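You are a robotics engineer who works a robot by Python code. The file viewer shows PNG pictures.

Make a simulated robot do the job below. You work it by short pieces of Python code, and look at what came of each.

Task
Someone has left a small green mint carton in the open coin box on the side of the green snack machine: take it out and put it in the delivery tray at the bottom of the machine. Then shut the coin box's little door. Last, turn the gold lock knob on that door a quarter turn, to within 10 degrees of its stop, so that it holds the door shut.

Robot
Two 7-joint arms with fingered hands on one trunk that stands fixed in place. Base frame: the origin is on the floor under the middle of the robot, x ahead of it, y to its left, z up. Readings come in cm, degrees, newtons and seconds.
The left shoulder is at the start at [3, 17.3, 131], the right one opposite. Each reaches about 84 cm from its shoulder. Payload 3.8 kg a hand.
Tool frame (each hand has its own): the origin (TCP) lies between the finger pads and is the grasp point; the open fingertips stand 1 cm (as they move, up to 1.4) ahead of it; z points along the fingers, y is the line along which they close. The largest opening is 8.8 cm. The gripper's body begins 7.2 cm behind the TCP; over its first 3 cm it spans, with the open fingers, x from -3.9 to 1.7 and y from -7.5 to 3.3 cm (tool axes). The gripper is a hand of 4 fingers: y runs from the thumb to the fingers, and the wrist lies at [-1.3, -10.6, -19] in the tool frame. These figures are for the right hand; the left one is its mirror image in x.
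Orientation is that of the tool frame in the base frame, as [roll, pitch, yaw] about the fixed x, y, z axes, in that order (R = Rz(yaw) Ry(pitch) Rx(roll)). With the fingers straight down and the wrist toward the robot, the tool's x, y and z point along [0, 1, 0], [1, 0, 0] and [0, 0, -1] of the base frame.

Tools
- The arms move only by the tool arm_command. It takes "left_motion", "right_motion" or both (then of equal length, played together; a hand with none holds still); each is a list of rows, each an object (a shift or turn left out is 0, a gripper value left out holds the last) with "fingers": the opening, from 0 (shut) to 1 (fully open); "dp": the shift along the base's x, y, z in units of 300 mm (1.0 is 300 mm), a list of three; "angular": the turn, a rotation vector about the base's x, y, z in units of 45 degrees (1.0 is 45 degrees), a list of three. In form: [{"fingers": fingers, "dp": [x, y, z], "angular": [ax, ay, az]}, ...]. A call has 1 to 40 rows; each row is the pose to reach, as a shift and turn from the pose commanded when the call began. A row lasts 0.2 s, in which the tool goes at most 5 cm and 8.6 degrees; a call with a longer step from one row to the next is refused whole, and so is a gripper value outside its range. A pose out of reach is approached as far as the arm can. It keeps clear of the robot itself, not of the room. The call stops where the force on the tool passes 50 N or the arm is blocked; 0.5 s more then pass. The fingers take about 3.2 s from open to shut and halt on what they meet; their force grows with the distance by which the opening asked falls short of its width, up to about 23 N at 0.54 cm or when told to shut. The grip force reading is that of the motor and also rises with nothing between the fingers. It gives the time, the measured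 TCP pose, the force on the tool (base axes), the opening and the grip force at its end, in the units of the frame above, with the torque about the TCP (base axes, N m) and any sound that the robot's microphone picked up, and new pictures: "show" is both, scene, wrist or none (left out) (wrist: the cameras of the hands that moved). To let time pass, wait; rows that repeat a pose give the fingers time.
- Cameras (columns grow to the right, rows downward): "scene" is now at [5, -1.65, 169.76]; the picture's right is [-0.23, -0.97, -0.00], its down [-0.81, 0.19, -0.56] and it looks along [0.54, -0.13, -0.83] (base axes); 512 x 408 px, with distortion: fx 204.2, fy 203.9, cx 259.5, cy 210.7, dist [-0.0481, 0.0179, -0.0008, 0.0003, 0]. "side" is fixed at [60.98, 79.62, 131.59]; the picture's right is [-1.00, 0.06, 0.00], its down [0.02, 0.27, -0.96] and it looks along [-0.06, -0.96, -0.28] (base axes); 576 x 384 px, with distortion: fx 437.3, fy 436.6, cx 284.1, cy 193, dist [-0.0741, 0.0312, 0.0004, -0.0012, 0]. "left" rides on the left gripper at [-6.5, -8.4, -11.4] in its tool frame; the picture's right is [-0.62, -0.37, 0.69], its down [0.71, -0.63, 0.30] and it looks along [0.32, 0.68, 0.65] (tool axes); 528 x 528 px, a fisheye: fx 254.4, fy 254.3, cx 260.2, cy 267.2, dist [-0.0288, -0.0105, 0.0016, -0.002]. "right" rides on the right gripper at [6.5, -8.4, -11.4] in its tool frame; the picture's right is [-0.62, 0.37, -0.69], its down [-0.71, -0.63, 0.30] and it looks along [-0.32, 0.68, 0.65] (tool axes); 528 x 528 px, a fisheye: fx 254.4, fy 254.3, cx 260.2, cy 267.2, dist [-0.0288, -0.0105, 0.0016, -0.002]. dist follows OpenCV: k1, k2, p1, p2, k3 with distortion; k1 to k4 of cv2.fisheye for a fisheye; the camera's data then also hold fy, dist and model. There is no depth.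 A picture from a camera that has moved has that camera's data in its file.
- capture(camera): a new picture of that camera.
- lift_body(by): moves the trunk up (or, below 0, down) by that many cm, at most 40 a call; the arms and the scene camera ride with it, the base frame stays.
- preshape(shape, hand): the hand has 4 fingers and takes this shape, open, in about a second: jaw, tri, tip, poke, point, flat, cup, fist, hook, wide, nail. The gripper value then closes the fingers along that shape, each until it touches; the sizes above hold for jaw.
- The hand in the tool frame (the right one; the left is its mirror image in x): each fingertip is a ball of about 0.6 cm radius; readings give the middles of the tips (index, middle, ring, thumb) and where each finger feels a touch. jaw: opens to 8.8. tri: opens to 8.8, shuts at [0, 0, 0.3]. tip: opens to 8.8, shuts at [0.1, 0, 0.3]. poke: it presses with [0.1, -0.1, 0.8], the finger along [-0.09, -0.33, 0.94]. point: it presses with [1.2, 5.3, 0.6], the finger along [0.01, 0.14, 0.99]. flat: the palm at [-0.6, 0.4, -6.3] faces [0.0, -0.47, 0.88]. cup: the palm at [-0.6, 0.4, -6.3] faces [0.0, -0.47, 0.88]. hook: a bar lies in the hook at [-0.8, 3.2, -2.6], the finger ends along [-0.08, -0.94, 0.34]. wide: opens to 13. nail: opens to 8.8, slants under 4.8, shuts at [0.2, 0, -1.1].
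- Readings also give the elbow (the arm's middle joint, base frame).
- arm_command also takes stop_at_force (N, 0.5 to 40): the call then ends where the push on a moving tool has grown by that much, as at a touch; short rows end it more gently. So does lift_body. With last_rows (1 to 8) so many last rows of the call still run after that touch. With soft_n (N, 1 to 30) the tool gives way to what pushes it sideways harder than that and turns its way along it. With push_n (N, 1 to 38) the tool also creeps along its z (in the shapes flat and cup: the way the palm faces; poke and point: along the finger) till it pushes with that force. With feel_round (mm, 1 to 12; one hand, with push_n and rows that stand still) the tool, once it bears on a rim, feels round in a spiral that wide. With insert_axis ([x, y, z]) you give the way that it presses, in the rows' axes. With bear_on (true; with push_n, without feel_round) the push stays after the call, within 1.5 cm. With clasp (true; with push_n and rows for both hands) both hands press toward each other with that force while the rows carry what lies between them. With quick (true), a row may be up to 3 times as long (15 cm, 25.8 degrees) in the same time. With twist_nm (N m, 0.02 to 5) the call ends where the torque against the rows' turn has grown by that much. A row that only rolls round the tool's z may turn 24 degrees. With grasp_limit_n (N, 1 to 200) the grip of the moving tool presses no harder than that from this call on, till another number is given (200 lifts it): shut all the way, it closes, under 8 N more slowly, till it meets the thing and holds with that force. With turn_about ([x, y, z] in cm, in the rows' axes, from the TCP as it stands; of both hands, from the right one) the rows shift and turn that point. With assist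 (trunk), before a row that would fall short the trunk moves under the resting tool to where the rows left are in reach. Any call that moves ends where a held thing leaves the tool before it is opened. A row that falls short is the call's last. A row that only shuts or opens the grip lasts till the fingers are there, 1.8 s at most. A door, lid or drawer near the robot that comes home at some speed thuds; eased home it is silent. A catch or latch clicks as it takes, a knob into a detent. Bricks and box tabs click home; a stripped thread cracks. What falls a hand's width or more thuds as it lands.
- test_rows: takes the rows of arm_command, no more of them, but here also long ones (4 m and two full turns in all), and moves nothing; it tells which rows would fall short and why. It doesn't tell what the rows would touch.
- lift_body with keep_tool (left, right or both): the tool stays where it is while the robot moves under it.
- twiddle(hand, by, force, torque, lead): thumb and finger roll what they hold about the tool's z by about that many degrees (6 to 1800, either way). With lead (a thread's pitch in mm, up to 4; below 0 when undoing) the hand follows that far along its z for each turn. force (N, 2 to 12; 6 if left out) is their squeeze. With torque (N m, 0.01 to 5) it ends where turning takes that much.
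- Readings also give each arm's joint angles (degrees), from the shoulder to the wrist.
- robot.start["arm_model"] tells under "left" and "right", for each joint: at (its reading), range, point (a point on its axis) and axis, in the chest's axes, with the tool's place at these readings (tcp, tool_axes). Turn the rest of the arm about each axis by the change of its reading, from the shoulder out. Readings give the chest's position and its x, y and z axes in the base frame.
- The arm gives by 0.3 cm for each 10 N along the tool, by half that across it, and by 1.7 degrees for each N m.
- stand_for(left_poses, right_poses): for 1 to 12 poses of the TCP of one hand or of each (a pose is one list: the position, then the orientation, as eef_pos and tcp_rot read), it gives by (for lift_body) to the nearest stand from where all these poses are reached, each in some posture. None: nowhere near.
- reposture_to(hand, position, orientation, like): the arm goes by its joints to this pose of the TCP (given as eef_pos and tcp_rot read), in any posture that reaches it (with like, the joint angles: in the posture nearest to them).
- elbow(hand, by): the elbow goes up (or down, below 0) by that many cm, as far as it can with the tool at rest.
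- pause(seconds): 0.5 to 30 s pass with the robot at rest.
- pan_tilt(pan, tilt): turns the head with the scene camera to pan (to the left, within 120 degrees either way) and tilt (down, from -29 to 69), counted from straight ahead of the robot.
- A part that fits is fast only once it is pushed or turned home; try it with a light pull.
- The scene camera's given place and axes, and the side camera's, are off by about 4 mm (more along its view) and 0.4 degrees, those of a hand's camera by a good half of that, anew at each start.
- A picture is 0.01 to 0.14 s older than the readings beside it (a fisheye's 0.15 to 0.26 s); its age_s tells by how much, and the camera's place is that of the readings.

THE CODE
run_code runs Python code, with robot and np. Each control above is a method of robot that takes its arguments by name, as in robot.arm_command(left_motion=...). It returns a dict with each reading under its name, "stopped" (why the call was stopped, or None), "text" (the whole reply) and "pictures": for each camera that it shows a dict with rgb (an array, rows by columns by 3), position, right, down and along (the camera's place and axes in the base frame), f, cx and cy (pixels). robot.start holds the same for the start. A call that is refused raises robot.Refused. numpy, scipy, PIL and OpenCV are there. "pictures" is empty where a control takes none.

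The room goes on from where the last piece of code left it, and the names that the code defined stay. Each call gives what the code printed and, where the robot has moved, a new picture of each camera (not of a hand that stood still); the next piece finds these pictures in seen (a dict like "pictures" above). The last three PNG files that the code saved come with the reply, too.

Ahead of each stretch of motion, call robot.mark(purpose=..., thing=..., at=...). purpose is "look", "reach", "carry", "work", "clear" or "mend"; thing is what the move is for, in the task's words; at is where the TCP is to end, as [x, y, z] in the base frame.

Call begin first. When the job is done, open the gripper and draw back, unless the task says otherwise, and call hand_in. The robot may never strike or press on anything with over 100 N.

Request:
begin()

```text
The code runs in /workdir/runs/start0.
time: 0.0
left_eef_pos: [42.41, -6.69, 127.18]
left_tcp_rot: [-180.0, 0.0, 90.0]
left_wrist_force: [0.4, -0.1, 0.7]
left_torque: [-0.01, -0.02, 0.0]
left_grip_width: 8.76
left_grasp_force: 0.0
left_shape: jaw
left_fingertips: [[-0.42, 4.87, 0.28], [0.91, 4.96, 0.32], [2.33, 5.0, 0.04], [0.01, -4.99, 0.12]]
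left_joint angles: [-50.5, 26.7, -9.5, 114.2, -61.4, 38.7, 85.3]
left_elbow: [14.54, 14.21, 160.95]
right_eef_pos: [31.2, -33.05, 131.18]
right_tcp_rot: [-180.0, 0.0, 90.1]
right_wrist_force: [-0.2, 0.2, 0.5]
right_torque: [-0.02, -0.02, 0.0]
right_grip_width: 8.75
right_grasp_force: 0.1
right_shape: jaw
right_fingertips: [[0.51, 4.85, 0.18], [-0.91, 5.01, 0.3], [-2.32, 5.01, -0.01], [-0.04, -5.0, 0.13]]
right_joint angles: [10.0, -23.4, -13.0, 133.7, -11.7, 28.0, -22.5]
right_elbow: [-6.83, -27.1, 160.45]
trunk travel left (down, up): [-31.7, 27.3]
chest position: [0.06, -0.07, 131.04]
chest axes: [[1.0, 0.0, -0.0002], [0.0, 1.0, 0.0001], [0.0002, -0.0001, 1.0]]
head pan, tilt: [-13.2, 56.1]
at 0 s; pictures: scene, right, left, side
```

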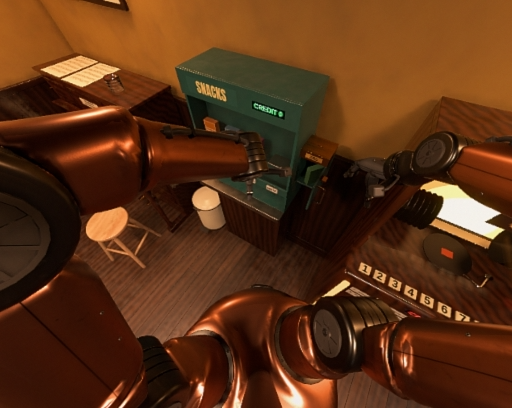

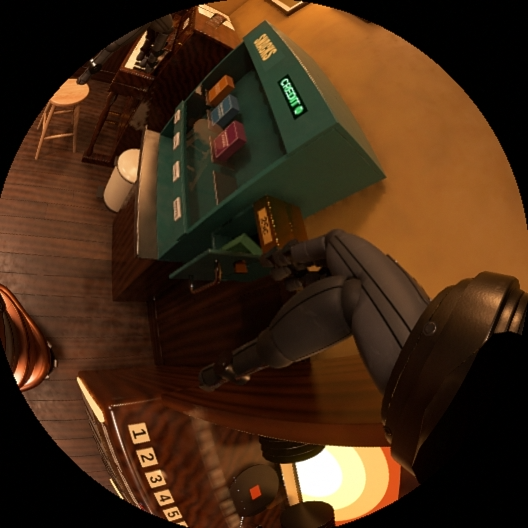

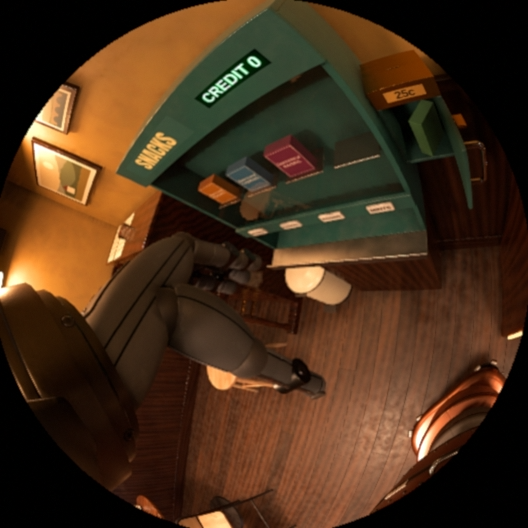

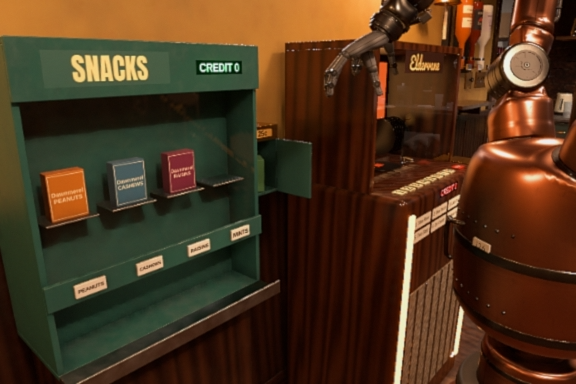

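```python
from PIL import Image
import cv2, os
S=robot.start
print(S.keys())
for k,p in S['pictures'].items():
    print(k,{a:(b if a!='rgb' else b.shape) for a,b in p.items()})
print(S['arm_model'])
def crop(p,box,sc,name):
    im=Image.fromarray(p['rgb'] if isinstance(p,dict) else p).crop(box)
    im=im.resize((int(im.width*sc),int(im.height*sc)),Image.BICUBIC)
    im.save(name)
P0=S['pictures']
crop(P0['scene'],(240,110,380,240),7,'a.png')
crop(P0['left'],(340,30,520,270),4.5,'b.png')
crop(P0['right'],(140,170,320,320),6,'c.png')
```

```text
dict_keys(['stopped', 'text', 'time', 'left_eef_pos', 'left_tcp_rot', 'left_wrist_force', 'left_torque', 'left_grip_width', 'left_grasp_force', 'left_shape', 'left_fingertips', 'left_joint angles', 'left_elbow', 'right_eef_pos', 'right_tcp_rot', 'right_wrist_force', 'right_torque', 'right_grip_width', 'right_grasp_force', 'right_shape', 'right_fingertips', 'right_joint angles', 'right_elbow', 'trunk travel left (down, up)', 'chest position', 'chest axes', 'head pan, tilt', 'pictures', 'arm_model'])
scene {'position': array([  5.  ,  -1.65, 169.76]), 'right': array([-2.282e-01, -9.736e-01, -1.000e-04]), 'down': array([-0.8082,  0.1894, -0.5576]), 'along': array([ 0.5429, -0.1272, -0.8301]), 'f': 204.2, 'cx': 259.5, 'cy': 210.7, 'fy': 203.9, 'dist': array([-0.0481,  0.0179, -0.0008,  0.0003,  0.    ]), 'model': 'radial', 'age_s': 0.047, 'rgb': (408, 512, 3)}
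right {'position': array([ 22.85, -26.68, 142.26]), 'right': array([ 0.368 , -0.6199,  0.693 ]), 'down': array([-0.6306, -0.7141, -0.304 ]), 'along': array([ 0.6833, -0.3251, -0.6537]), 'f': 254.4, 'cx': 260.2, 'cy': 267.2, 'fy': 254.3, 'dist': array([-0.0288, -0.0105,  0.0016, -0.002 ]), 'model': 'fisheye', 'age_s': 0.186, 'rgb': (528, 528, 3)}
left {'position': array([ 34.05, -13.2 , 138.57]), 'right': array([-0.3678, -0.62  , -0.693 ]), 'down': array([-0.6297,  0.7144, -0.305 ]), 'along': array([ 0.6843,  0.3242, -0.6531]), 'f': 254.4, 'cx': 260.2, 'cy': 267.2, 'fy': 254.3, 'dist': array([-0.0288, -0.0105,  0.0016, -0.002 ]), 'model': 'fisheye', 'age_s': 0.196, 'rgb': (528, 528, 3)}
side {'position': array([ 60.98,  79.62, 131.59]), 'right': array([-0.9981,  0.0608,  0.    ]), 'down': array([ 0.0167,  0.2747, -0.9614]), 'along': array([-0.0585, -0.9596, -0.2752]), 'f': 437.3, 'cx': 284.1, 'cy': 193.0, 'fy': 436.6, 'dist': array([-0.0741,  0.0312,  0.0004, -0.0012,  0.    ]), 'model': 'radial', 'age_s': 0.043, 'rgb': (384, 576, 3)}
{'left': {'at': [-50.48, 26.7, -9.54, 114.18, -61.38, 38.66, 85.31], 'range': [[-129.0, 129.0], [-84.0, 118.0], [-147.0, 147.0], [2.0, 147.0], [-164.0, 164.0], [-115.0, 115.0], [-172.0, 172.0]], 'point': [[2.98, 11.93, -14.83], [2.98, 17.36, 0.02], [5.74, 17.17, 9.29], [14.64, 14.29, 30.14], [21.43, 7.29, 27.28], [31.77, -5.31, 15.29], [35.99, -5.32, 9.7]], 'axis': [[-0.0001, 0.343, 0.9394], [0.7715, 0.5977, -0.2181], [-0.2858, 0.0192, -0.9581], [0.6665, 0.7223, -0.1844], [-0.511, 0.6228, 0.5925], [0.7957, 0.082, 0.6001], [-0.6022, 0.0002, 0.7984]], 'slides': [False, False, False, False, False, False, False], 'tcp': [42.37, -6.58, -3.69], 'tool_axes': [[-0.0001, 1.0, -0.0003], [1.0, 0.0001, 0.0004], [0.0004, -0.0003, -1.0]]}, 'right': {'at':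 [10.02, -23.35, -13.04, 133.75, -11.66, 27.97, -22.48], 'range': [[-129.0, 129.0], [-84.0, 118.0], [-147.0, 147.0], [2.0, 147.0], [-164.0, 164.0], [-115.0, 115.0], [-172.0, 172.0]], 'point': [[2.98, -11.91, -14.83], [2.98, -17.33, 0.03], [-0.8, -19.75, 8.6], [-6.62, -27.12, 29.42], [2.8, -30.66, 28.04], [20.57, -34.29, 19.05], [24.78, -34.29, 13.46]], 'axis': [[0.0001, 0.3428, -0.9394], [0.174, 0.9251, 0.3376], [-0.3904, -0.2499, 0.8861], [0.3735, 0.8367, 0.4006], [0.8779, -0.1792, -0.4442], [0.3052, 0.924, 0.2304], [0.6022, 0.0001, -0.7983]], 'slides': [False, False, False, False, False, False, False], 'tcp': [31.17, -33.03, 0.07], 'tool_axes': [[-0.0001, 1.0, 0.0001], [1.0, 0.0001, 0.0005], [0.0005, 0.0001, -1.0]]}}
at 0 s; pictures: a.png, b.png, c.png
```

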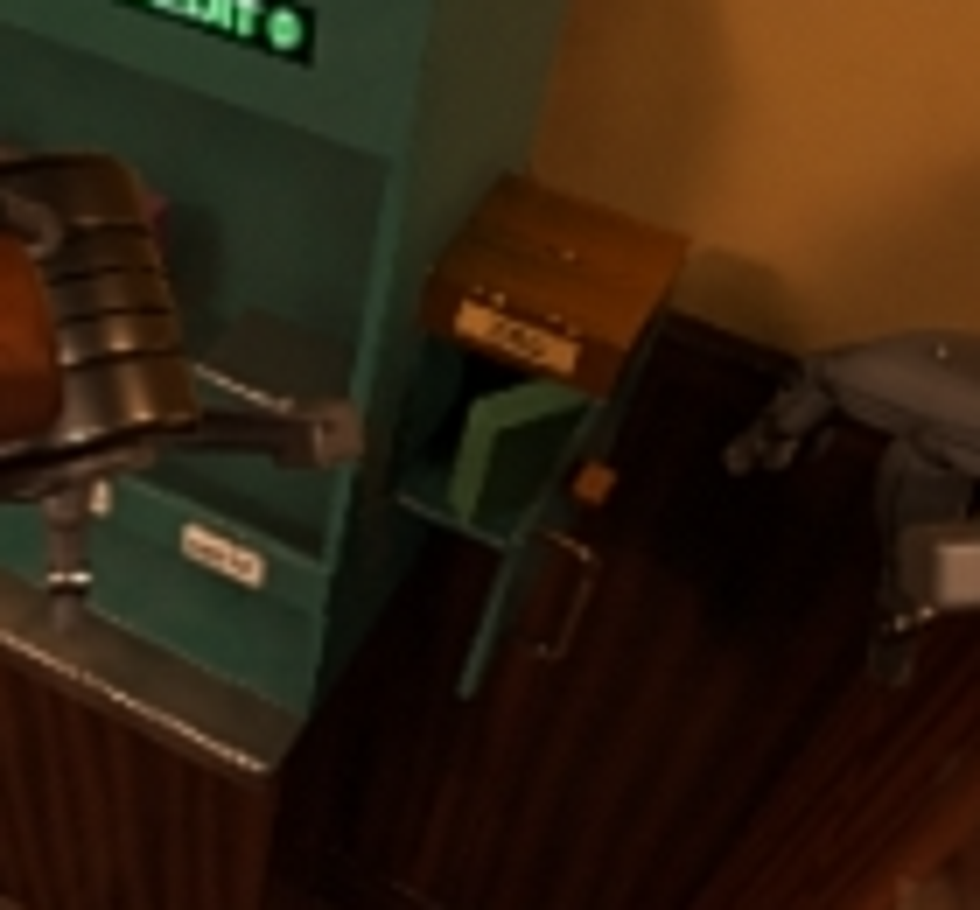

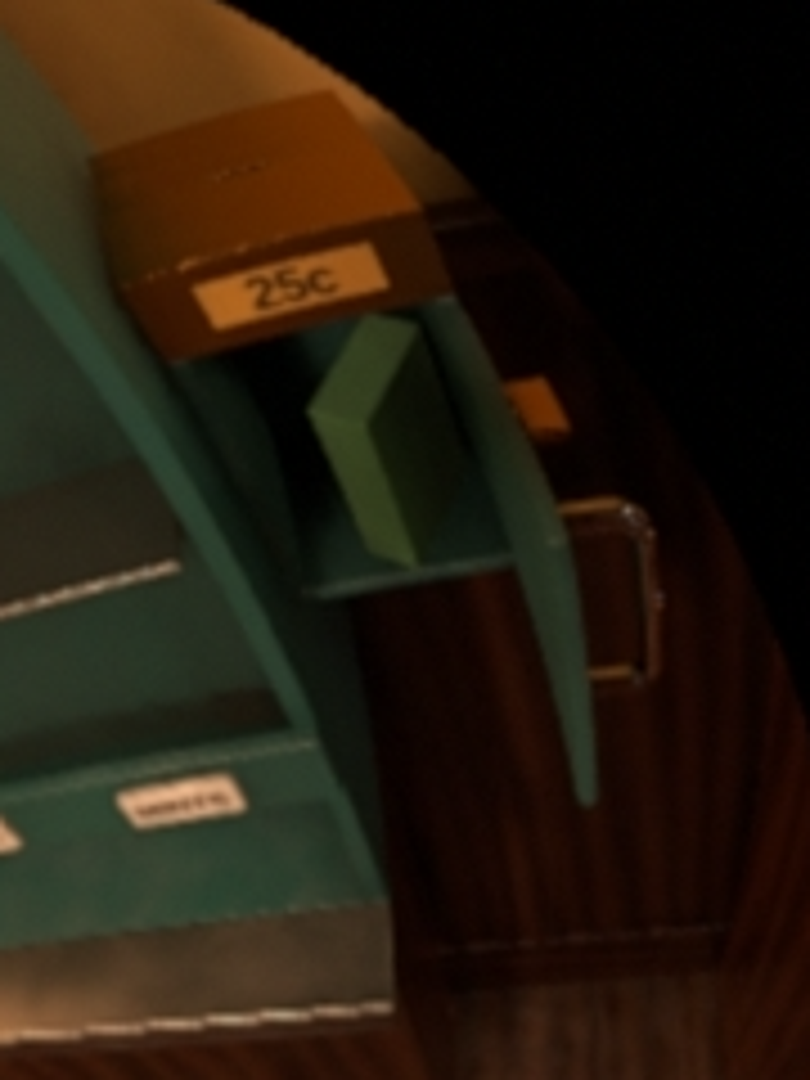

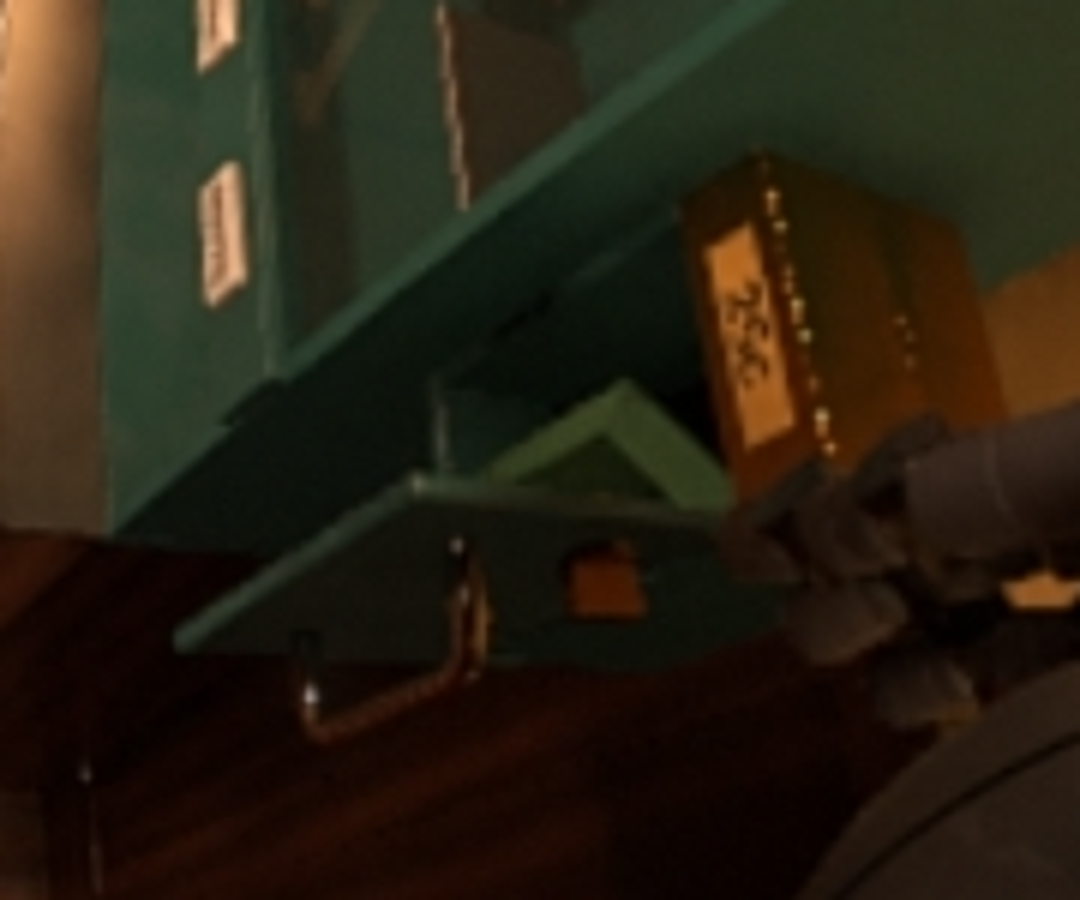

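```python
def cap(cam,n=6):
    acc=[]
    for i in range(n):
        r=robot.capture(camera=cam); p=r['pictures'][cam]; acc.append(p['rgb'].astype(float))
    p=dict(p); p['rgbf']=np.mean(acc,0); p['rgb']=np.clip(p['rgbf'],0,255).astype(np.uint8)
    return p
from PIL import ImageDraw
def view(p,box,sc,name,g=0.6,pts=None,lines=None,grid=True):
    a=p.get('rgbf',p['rgb']).astype(np.float32)
    x0,y0,x1,y1=box
    a=a[y0:y1,x0:x1]
    a=cv2.resize(a,None,fx=sc,fy=sc,interpolation=cv2.INTER_CUBIC)
    a=(np.clip(a/255,0,1)**g*255).astype(np.uint8)
    im=Image.fromarray(a); d=ImageDraw.Draw(im)
    T=lambda u,v:((u-x0+0.5)*sc-0.5,(v-y0+0.5)*sc-0.5)
    if grid:
        st=10 if sc>=4 else 50
        for u in range((x0//st+1)*st,x1,st):
            X=T(u,0)[0]; d.line([X,0,X,8],fill='yellow'); d.text((X+2,8),str(u),fill='yellow')
        for v in range((y0//st+1)*st,y1,st):
            Y=T(0,v)[1]; d.line([0,Y,8,Y],fill='yellow'); d.text((10,Y-4),str(v),fill='yellow')
        for u in range((x0//st+1)*st,x1,st):
            for v in range((y0//st+1)*st,y1,st):
                X,Y=T(u,v); d.point([(X,Y),(X+1,Y)],fill='yellow')
    if pts is not None:
        for q in pts:
            X,Y=T(*proj(p,q)); d.ellipse([X-3,Y-3,X+3,Y+3],outline='red')
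    if lines is not None:
        for A,B in lines:
            uv=[T(*proj(p,np.array(A)*(1-t)+np.array(B)*t)) for t in np.linspace(0,1,12)]
            d.line(uv,fill='cyan')
    im.save(name)
def ray(p,u,v):
    K=np.array([[p['f'],0,p['cx']],[0,p['fy'],p['cy']],[0,0,1]])
    q=np.array([[[u,v]]],float)
    if p['model']=='fisheye': n=cv2.fisheye.undistortPoints(q,K,np.array(p['dist'],float))[0,0]
    else: n=cv2.undistortPoints(q,K,np.array(p['dist'],float))[0,0]
    d=n[0]*p['right']+n[1]*p['down']+p['along']
    return np.array(p['position'],float),d/np.linalg.norm(d)
def proj(p,X):
    d=np.array(X,float)-p['position']; x,y,z=d@p['right'],d@p['down'],d@p['along']
    k=p['dist']
    if p['model']=='fisheye':
        r=np.hypot(x,y); th=np.arctan2(r,z); t=th*(1+k[0]*th**2+k[1]*th**4+k[2]*th**6+k[3]*th**8)
        a,b=x/r*t,y/r*t
    else:
        x/=z;y/=z;r2=x*x+y*y; c=1+k[0]*r2+k[1]*r2*r2+k[4]*r2**3
        a=x*c+2*k[2]*x*y+k[3]*(r2+2*x*x); b=y*c+k[2]*(r2+2*y*y)+2*k[3]*x*y
    return np.array([p['f']*a+p['cx'],p['fy']*b+p['cy']])
def tri(*obs):
    A=np.zeros((3,3));b=np.zeros(3)
    for p,u,v in obs:
        o,d=ray(p,u,v); M=np.eye(3)-np.outer(d,d); A+=M;b+=M@o
    X=np.linalg.solve(A,b)
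    return X.round(2),[ (proj(p,X)-[u,v]).round(1).tolist() for p,u,v in obs]
def onplane(p,u,v,n,c):
    o,d=ray(p,u,v); n=np.array(n,float); return o+d*(c-o@n)/(d@n)
A0={c:cap(c) for c in ['scene','left','right','side']}
view(A0['scene'],(275,125,345,220),11,'a.png')
view(A0['left'],(350,40,500,220),6,'b.png')
view(A0['right'],(160,185,310,305),7,'c.png')
```

```text
at 0 s; pictures: a.png, b.png, c.png
```

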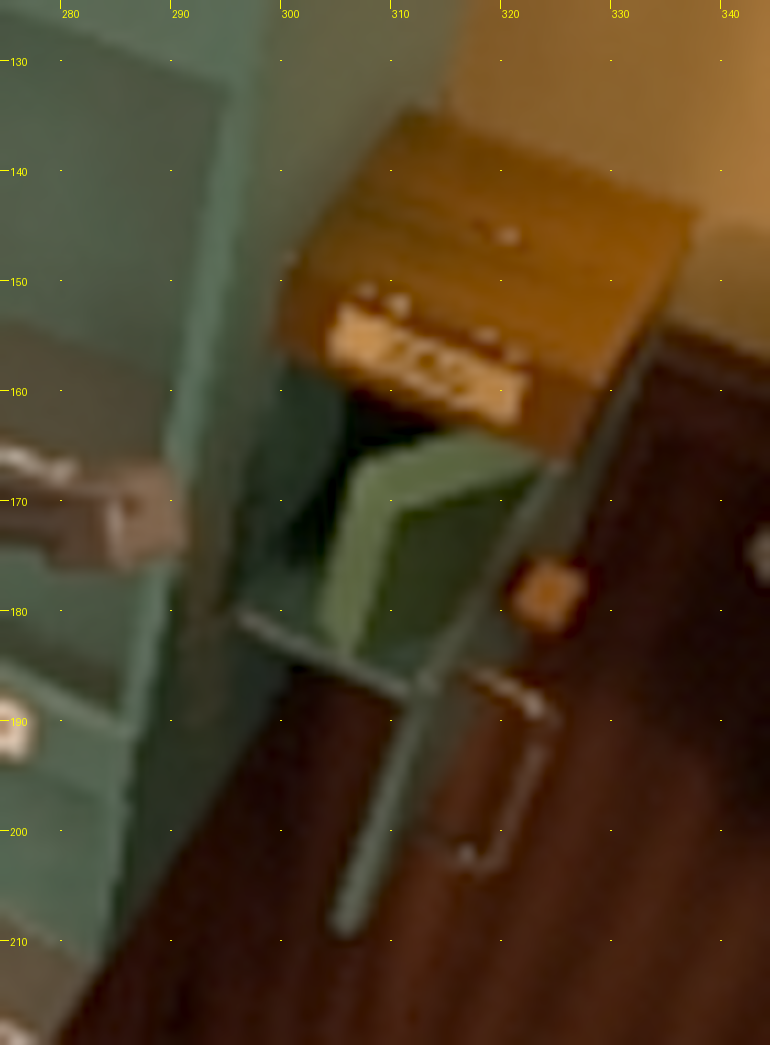

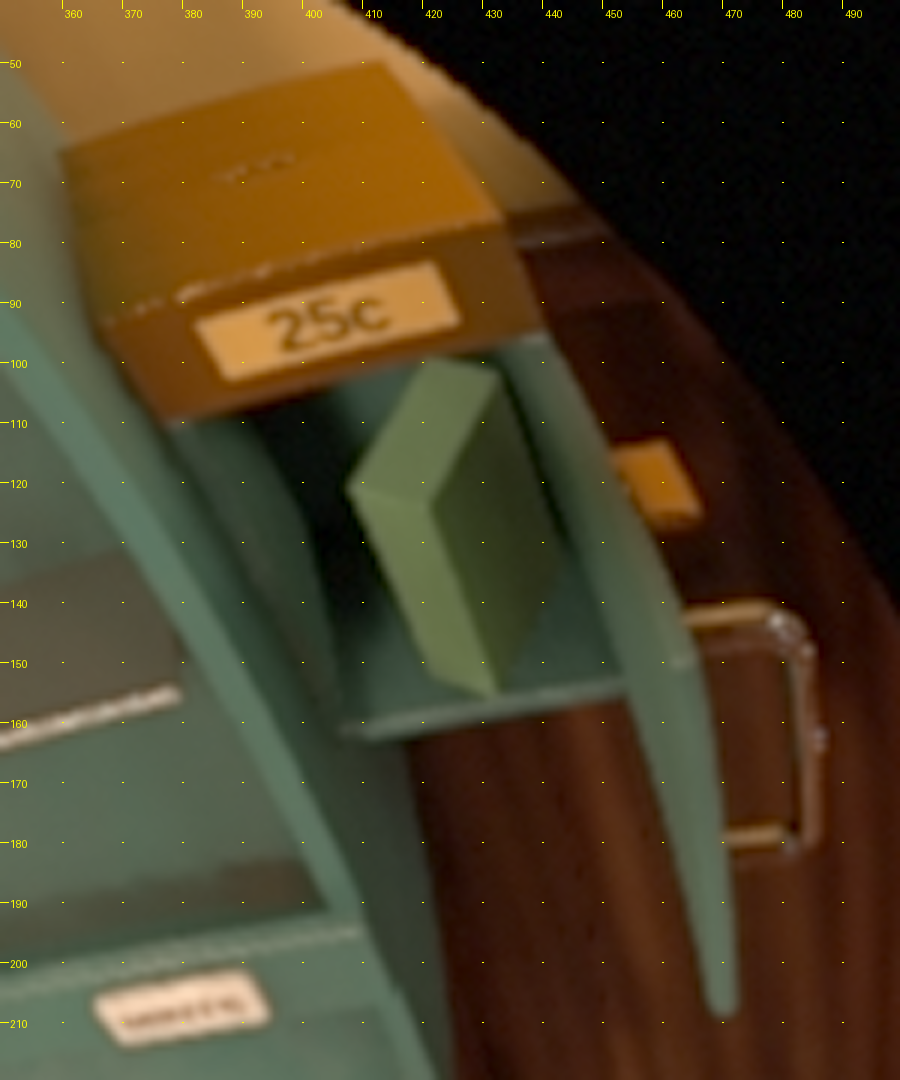

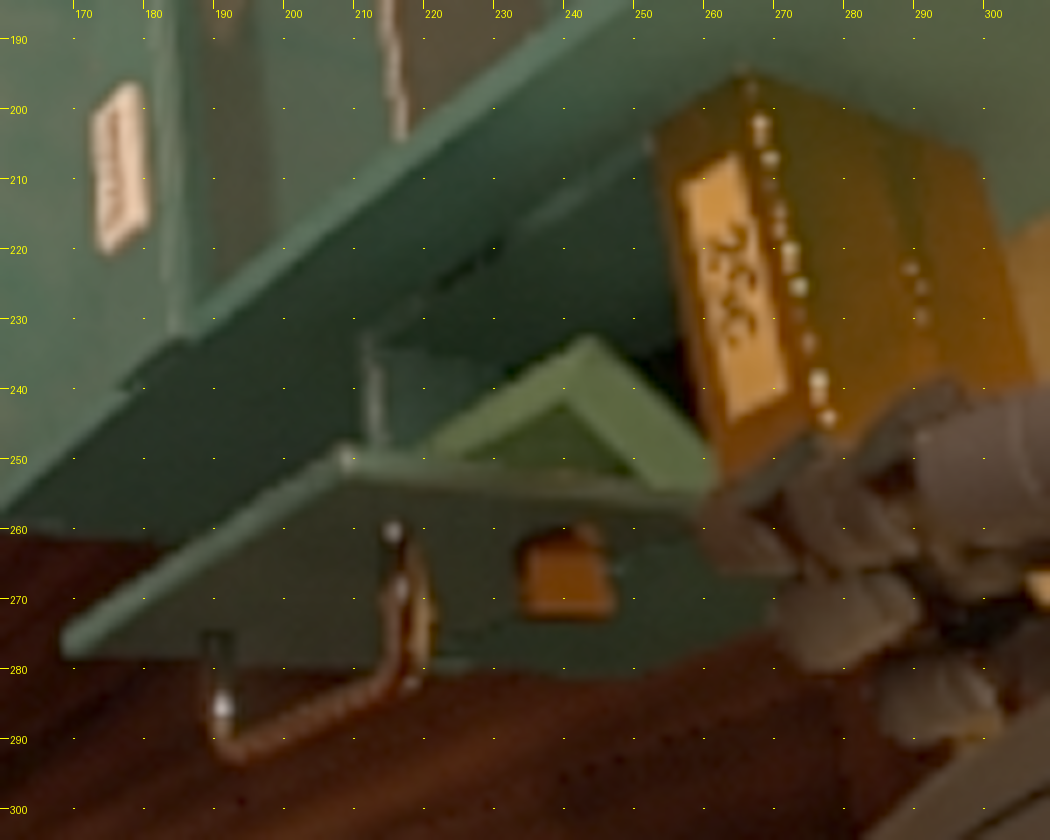

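```python
view(A0['side'],(230,105,330,215),9,'a.png')
view(A0['side'],(0,190,300,384),4,'b.png')
view(A0['scene'],(165,35,345,260),5,'c.png')
```

```text
at 0 s; pictures: a.png, b.png, c.png
```

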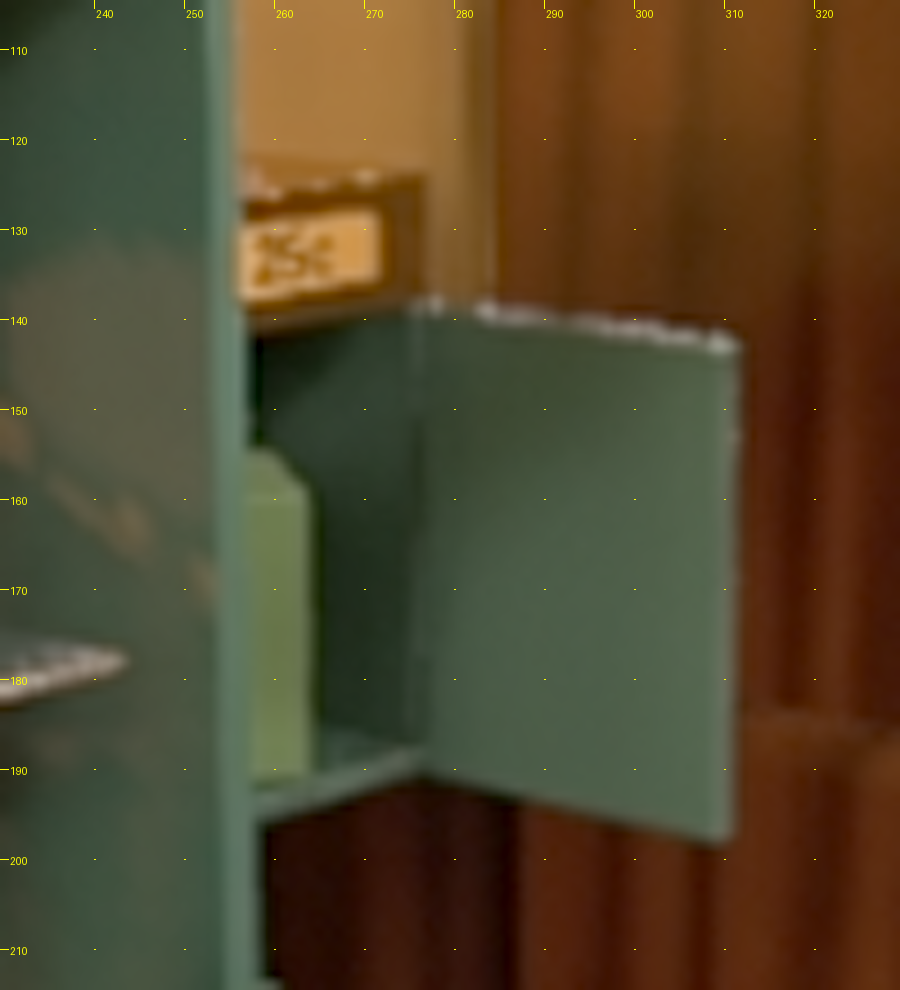

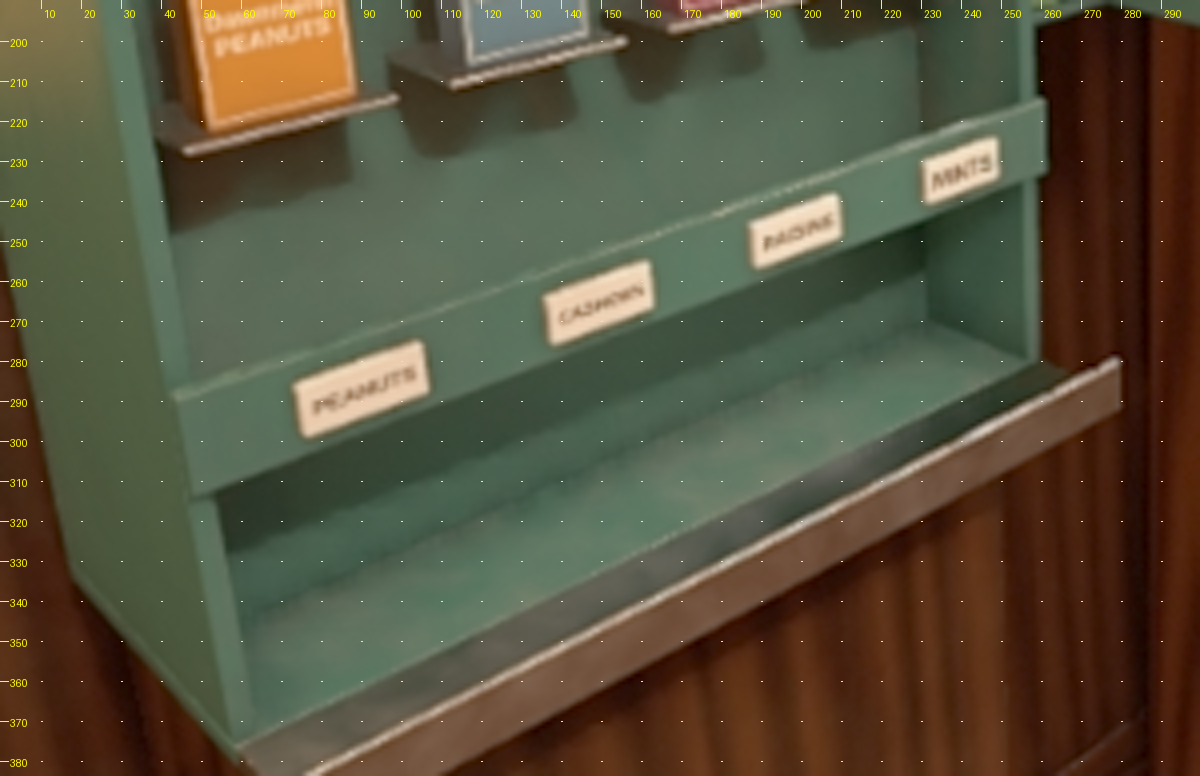

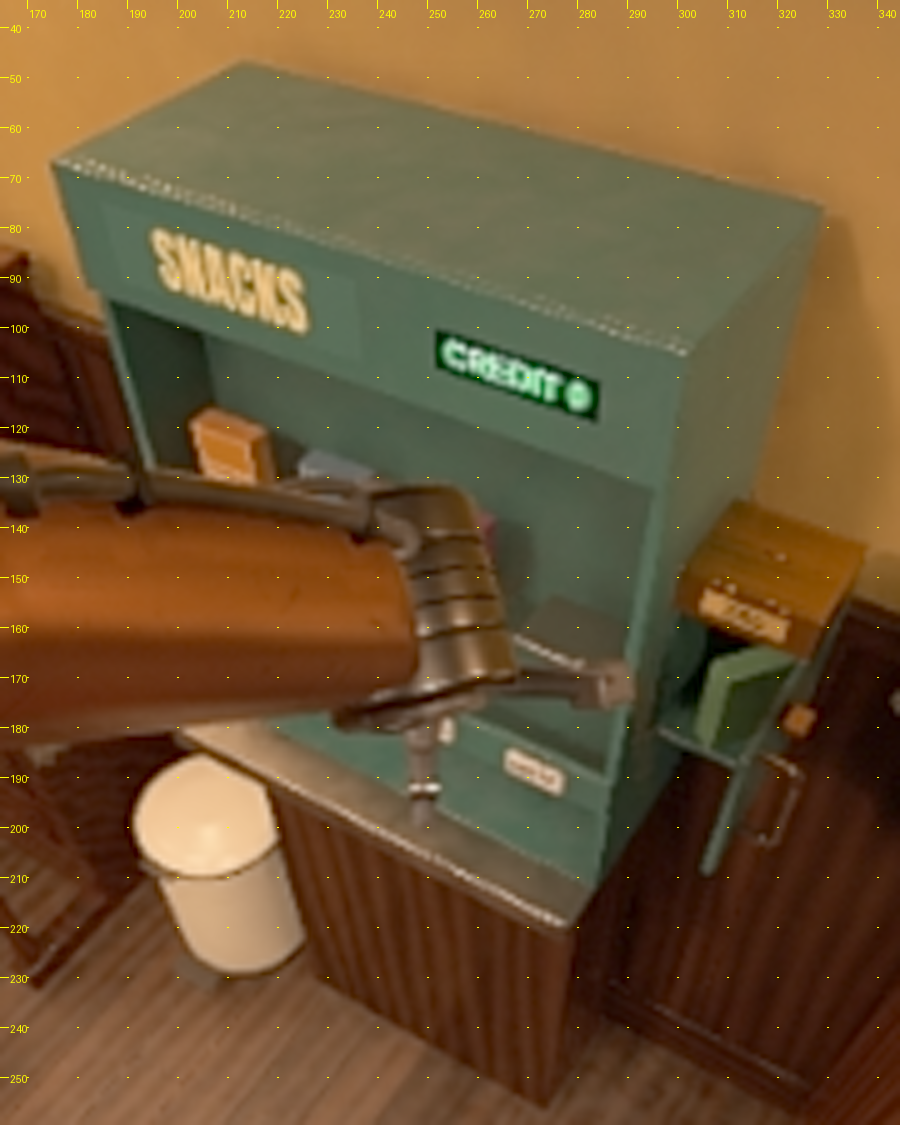

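```python
sc,L,R_,sd=A0['scene'],A0['left'],A0['right'],A0['side']
F={
'gold top front left':[(sc,300.5,148),(L,365.5,93.5),(R_,266.5,194.5)],
'gold top front right':[(sc,328.5,159.3),(L,433,75.3),(sd,276.5,124)],
'gold top back left':[(sc,311.5,134.3),(L,359.3,64.7),(R_,298.7,207)],
'gold top back right':[(sc,338,143.7),(L,413.5,49.5)],
'gold bot front left':[(sc,299,155),(L,377.5,110),(R_,252.7,204)],
'gold bot front right':[(sc,325.7,166.5),(L,440.5,95),(sd,276.5,137.5)],
'box floor front left':[(sc,296,180.3),(L,407,161.5),(R_,212,233)],
'door top free':[(sc,313,186.5),(L,463.5,149.5),(R_,208.5,250),(sd,311,142.7)],
'door bot free':[(sc,305.7,209.3),(L,470,208.5),(R_,168.7,276.7),(sd,310.5,198.3)],
'carton top front left':[(sc,306.7,166.8),(L,407.3,120.7),(R_,243.7,232.5)],
'carton top front right':[(sc,310.3,171),(L,421.5,123.5),(R_,240.5,242),(sd,264,159)],
'carton bot front right':[(sc,306.8,184.5),(L,432.5,156)],
'carton bot front left':[(sc,303.3,181),(L,421,152)],
'mints tl':[(L,365,205.5),(R_,178.7,196),(sd,230,229.5),(sc,266,184)],
'mints tr':[(L,391.7,201),(R_,181,216),(sd,249,223.5),(sc,277.5,189)],
'mints br':[(L,395,210),(R_,174,221),(sd,249.5,234.5),(sc,277,194)],
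'handle top':[(sc,324.5,189.5),(L,482,143),(R_,218,282)],
'handle bot':[(sc,319,203.5),(L,484,181),(R_,191.5,292)],
'knob':[(sc,324.3,178.5),(L,458,120),(R_,240.5,268)],
'25c tl':[(sc,305.3,152),(L,382,93),(R_,265,206.5)],
'25c tr':[(sc,322.7,158.7),(L,421.7,83),(R_,272,240),(sd,271.5,127.7)],
'25c br':[(sc,321.3,163.3),(L,426.3,93.5),(R_,263.7,244.7),(sd,271.8,135.7)],
'tray lip right':[(sc,277.5,219.5),(sd,279,279.5),(L,427,253.5)],
'tray back right':[(sc,284,212),(sd,259,279.5),(L,426,230.5),(R_,158,259)],
'mach top front right':[(sc,302,105),(sd,257,46)],
'mach top front left':[(sc,174.5,66.5),(sd,1,37)],
}
X={}
for k,o in F.items():
    X[k],e=tri(*o); print(k,X[k],e)
view(L,(230,170,450,300),5,'a.png')
view(R_,(100,100,260,310),5,'b.png')
view(sd,(260,0,576,384),3,'c.png')
```

```text
gold top front left [ 65.81 -33.09 115.82] [[0.6, 0.6], [-1.2, 0.8], [1.1, -0.5]]
gold top front right [ 55.81 -40.47 117.09] [[0.7, 0.8], [-1.7, 0.4], [-0.3, -0.7]]
gold top back left [ 72.59 -40.43 116.4 ] [[0.7, 0.6], [-0.6, 1.2], [1.2, -0.8]]
gold top back right [ 62.81 -47.39 117.72] [[0.3, 0.8], [-1.8, -0.9]]
gold bot front left [ 65.76 -33.16 111.9 ] [[0.7, 1.2], [-2.0, 0.5], [1.5, -0.8]]
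gold bot front right [ 55.83 -40.36 113.34] [[0.5, 0.9], [-1.8, -0.2], [-0.2, -0.6]]
box floor front left [ 64.29 -33.08  98.32] [[-0.1, 0.5], [-0.0, -0.1], [0.8, -0.4]]
door top free [ 47.47 -31.92 113.13] [[1.0, 0.9], [0.2, -0.0], [-0.7, -2.3], [-1.0, -0.3]]
door bot free [ 47.55 -32.    98.2 ] [[0.6, 0.8], [0.6, 0.3], [-1.1, -1.3], [-1.7, -0.8]]
carton top front left [ 63.36 -36.71 106.98] [[0.8, 0.6], [-1.0, 0.9], [1.0, -1.0]]
carton top front right [ 59.54 -36.81 107.98] [[1.1, 1.0], [-0.3, 0.3], [-0.1, -2.1], [-0.7, -0.3]]
carton bot front right [ 58.2  -35.44 101.67] [[-0.2, 0.3], [-0.2, -0.8]]
carton bot front left [ 60.17 -34.5  102.27] [[0.0, -0.0], [0.0, 0.1]]
mints tl [ 68.33 -20.26  94.11] [[-0.0, 1.1], [0.7, -1.8], [-1.3, -0.5], [1.0, 1.1]]
mints tr [ 63.95 -24.71  94.15] [[-0.5, 0.5], [-0.4, -0.8], [-1.8, -1.3], [0.8, 1.2]]
mints br [ 63.71 -24.41  91.11] [[0.2, 0.2], [-0.3, -0.7], [-1.1, -0.6], [0.4, 0.6]]
handle top [ 47.43 -37.4  109.78] [[1.0, 1.2], [-1.0, -0.3], [0.9, -2.5]]
handle bot [ 47.4  -37.12 101.01] [[0.3, 0.8], [-0.4, -1.0], [0.2, -1.2]]
knob [ 52.7  -39.3  110.15] [[0.5, 0.7], [-0.8, -0.2], [0.5, -1.1]]
25c tl [ 63.48 -34.5  115.34] [[0.9, 0.8], [-1.6, 0.9], [1.1, -0.9]]
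25c tr [ 57.33 -38.94 116.17] [[0.5, 1.2], [-0.3, -0.1], [0.7, -1.5], [-0.6, -0.3]]
25c br [ 57.28 -38.95 113.99] [[0.5, 0.9], [0.2, 0.2], [0.3, -1.5], [-0.6, -0.4]]
tray lip right [ 56.34 -23.55  78.79] [[0.5, 1.0], [-1.2, -1.0], [-1.1, 0.4]]
tray back right [ 61.6  -28.94  76.13] [[0.4, 1.0], [-1.3, -0.8], [0.0, -0.2], [-0.2, -1.0]]
mach top front right [ 60.85 -27.93 136.93] [[0.0, 0.5], [-0.3, -0.5]]
mach top front left [ 99.13   9.92 136.81] [[0.3, 0.6], [-0.7, -1.3]]
at 0 s; pictures: a.png, b.png, c.png
```

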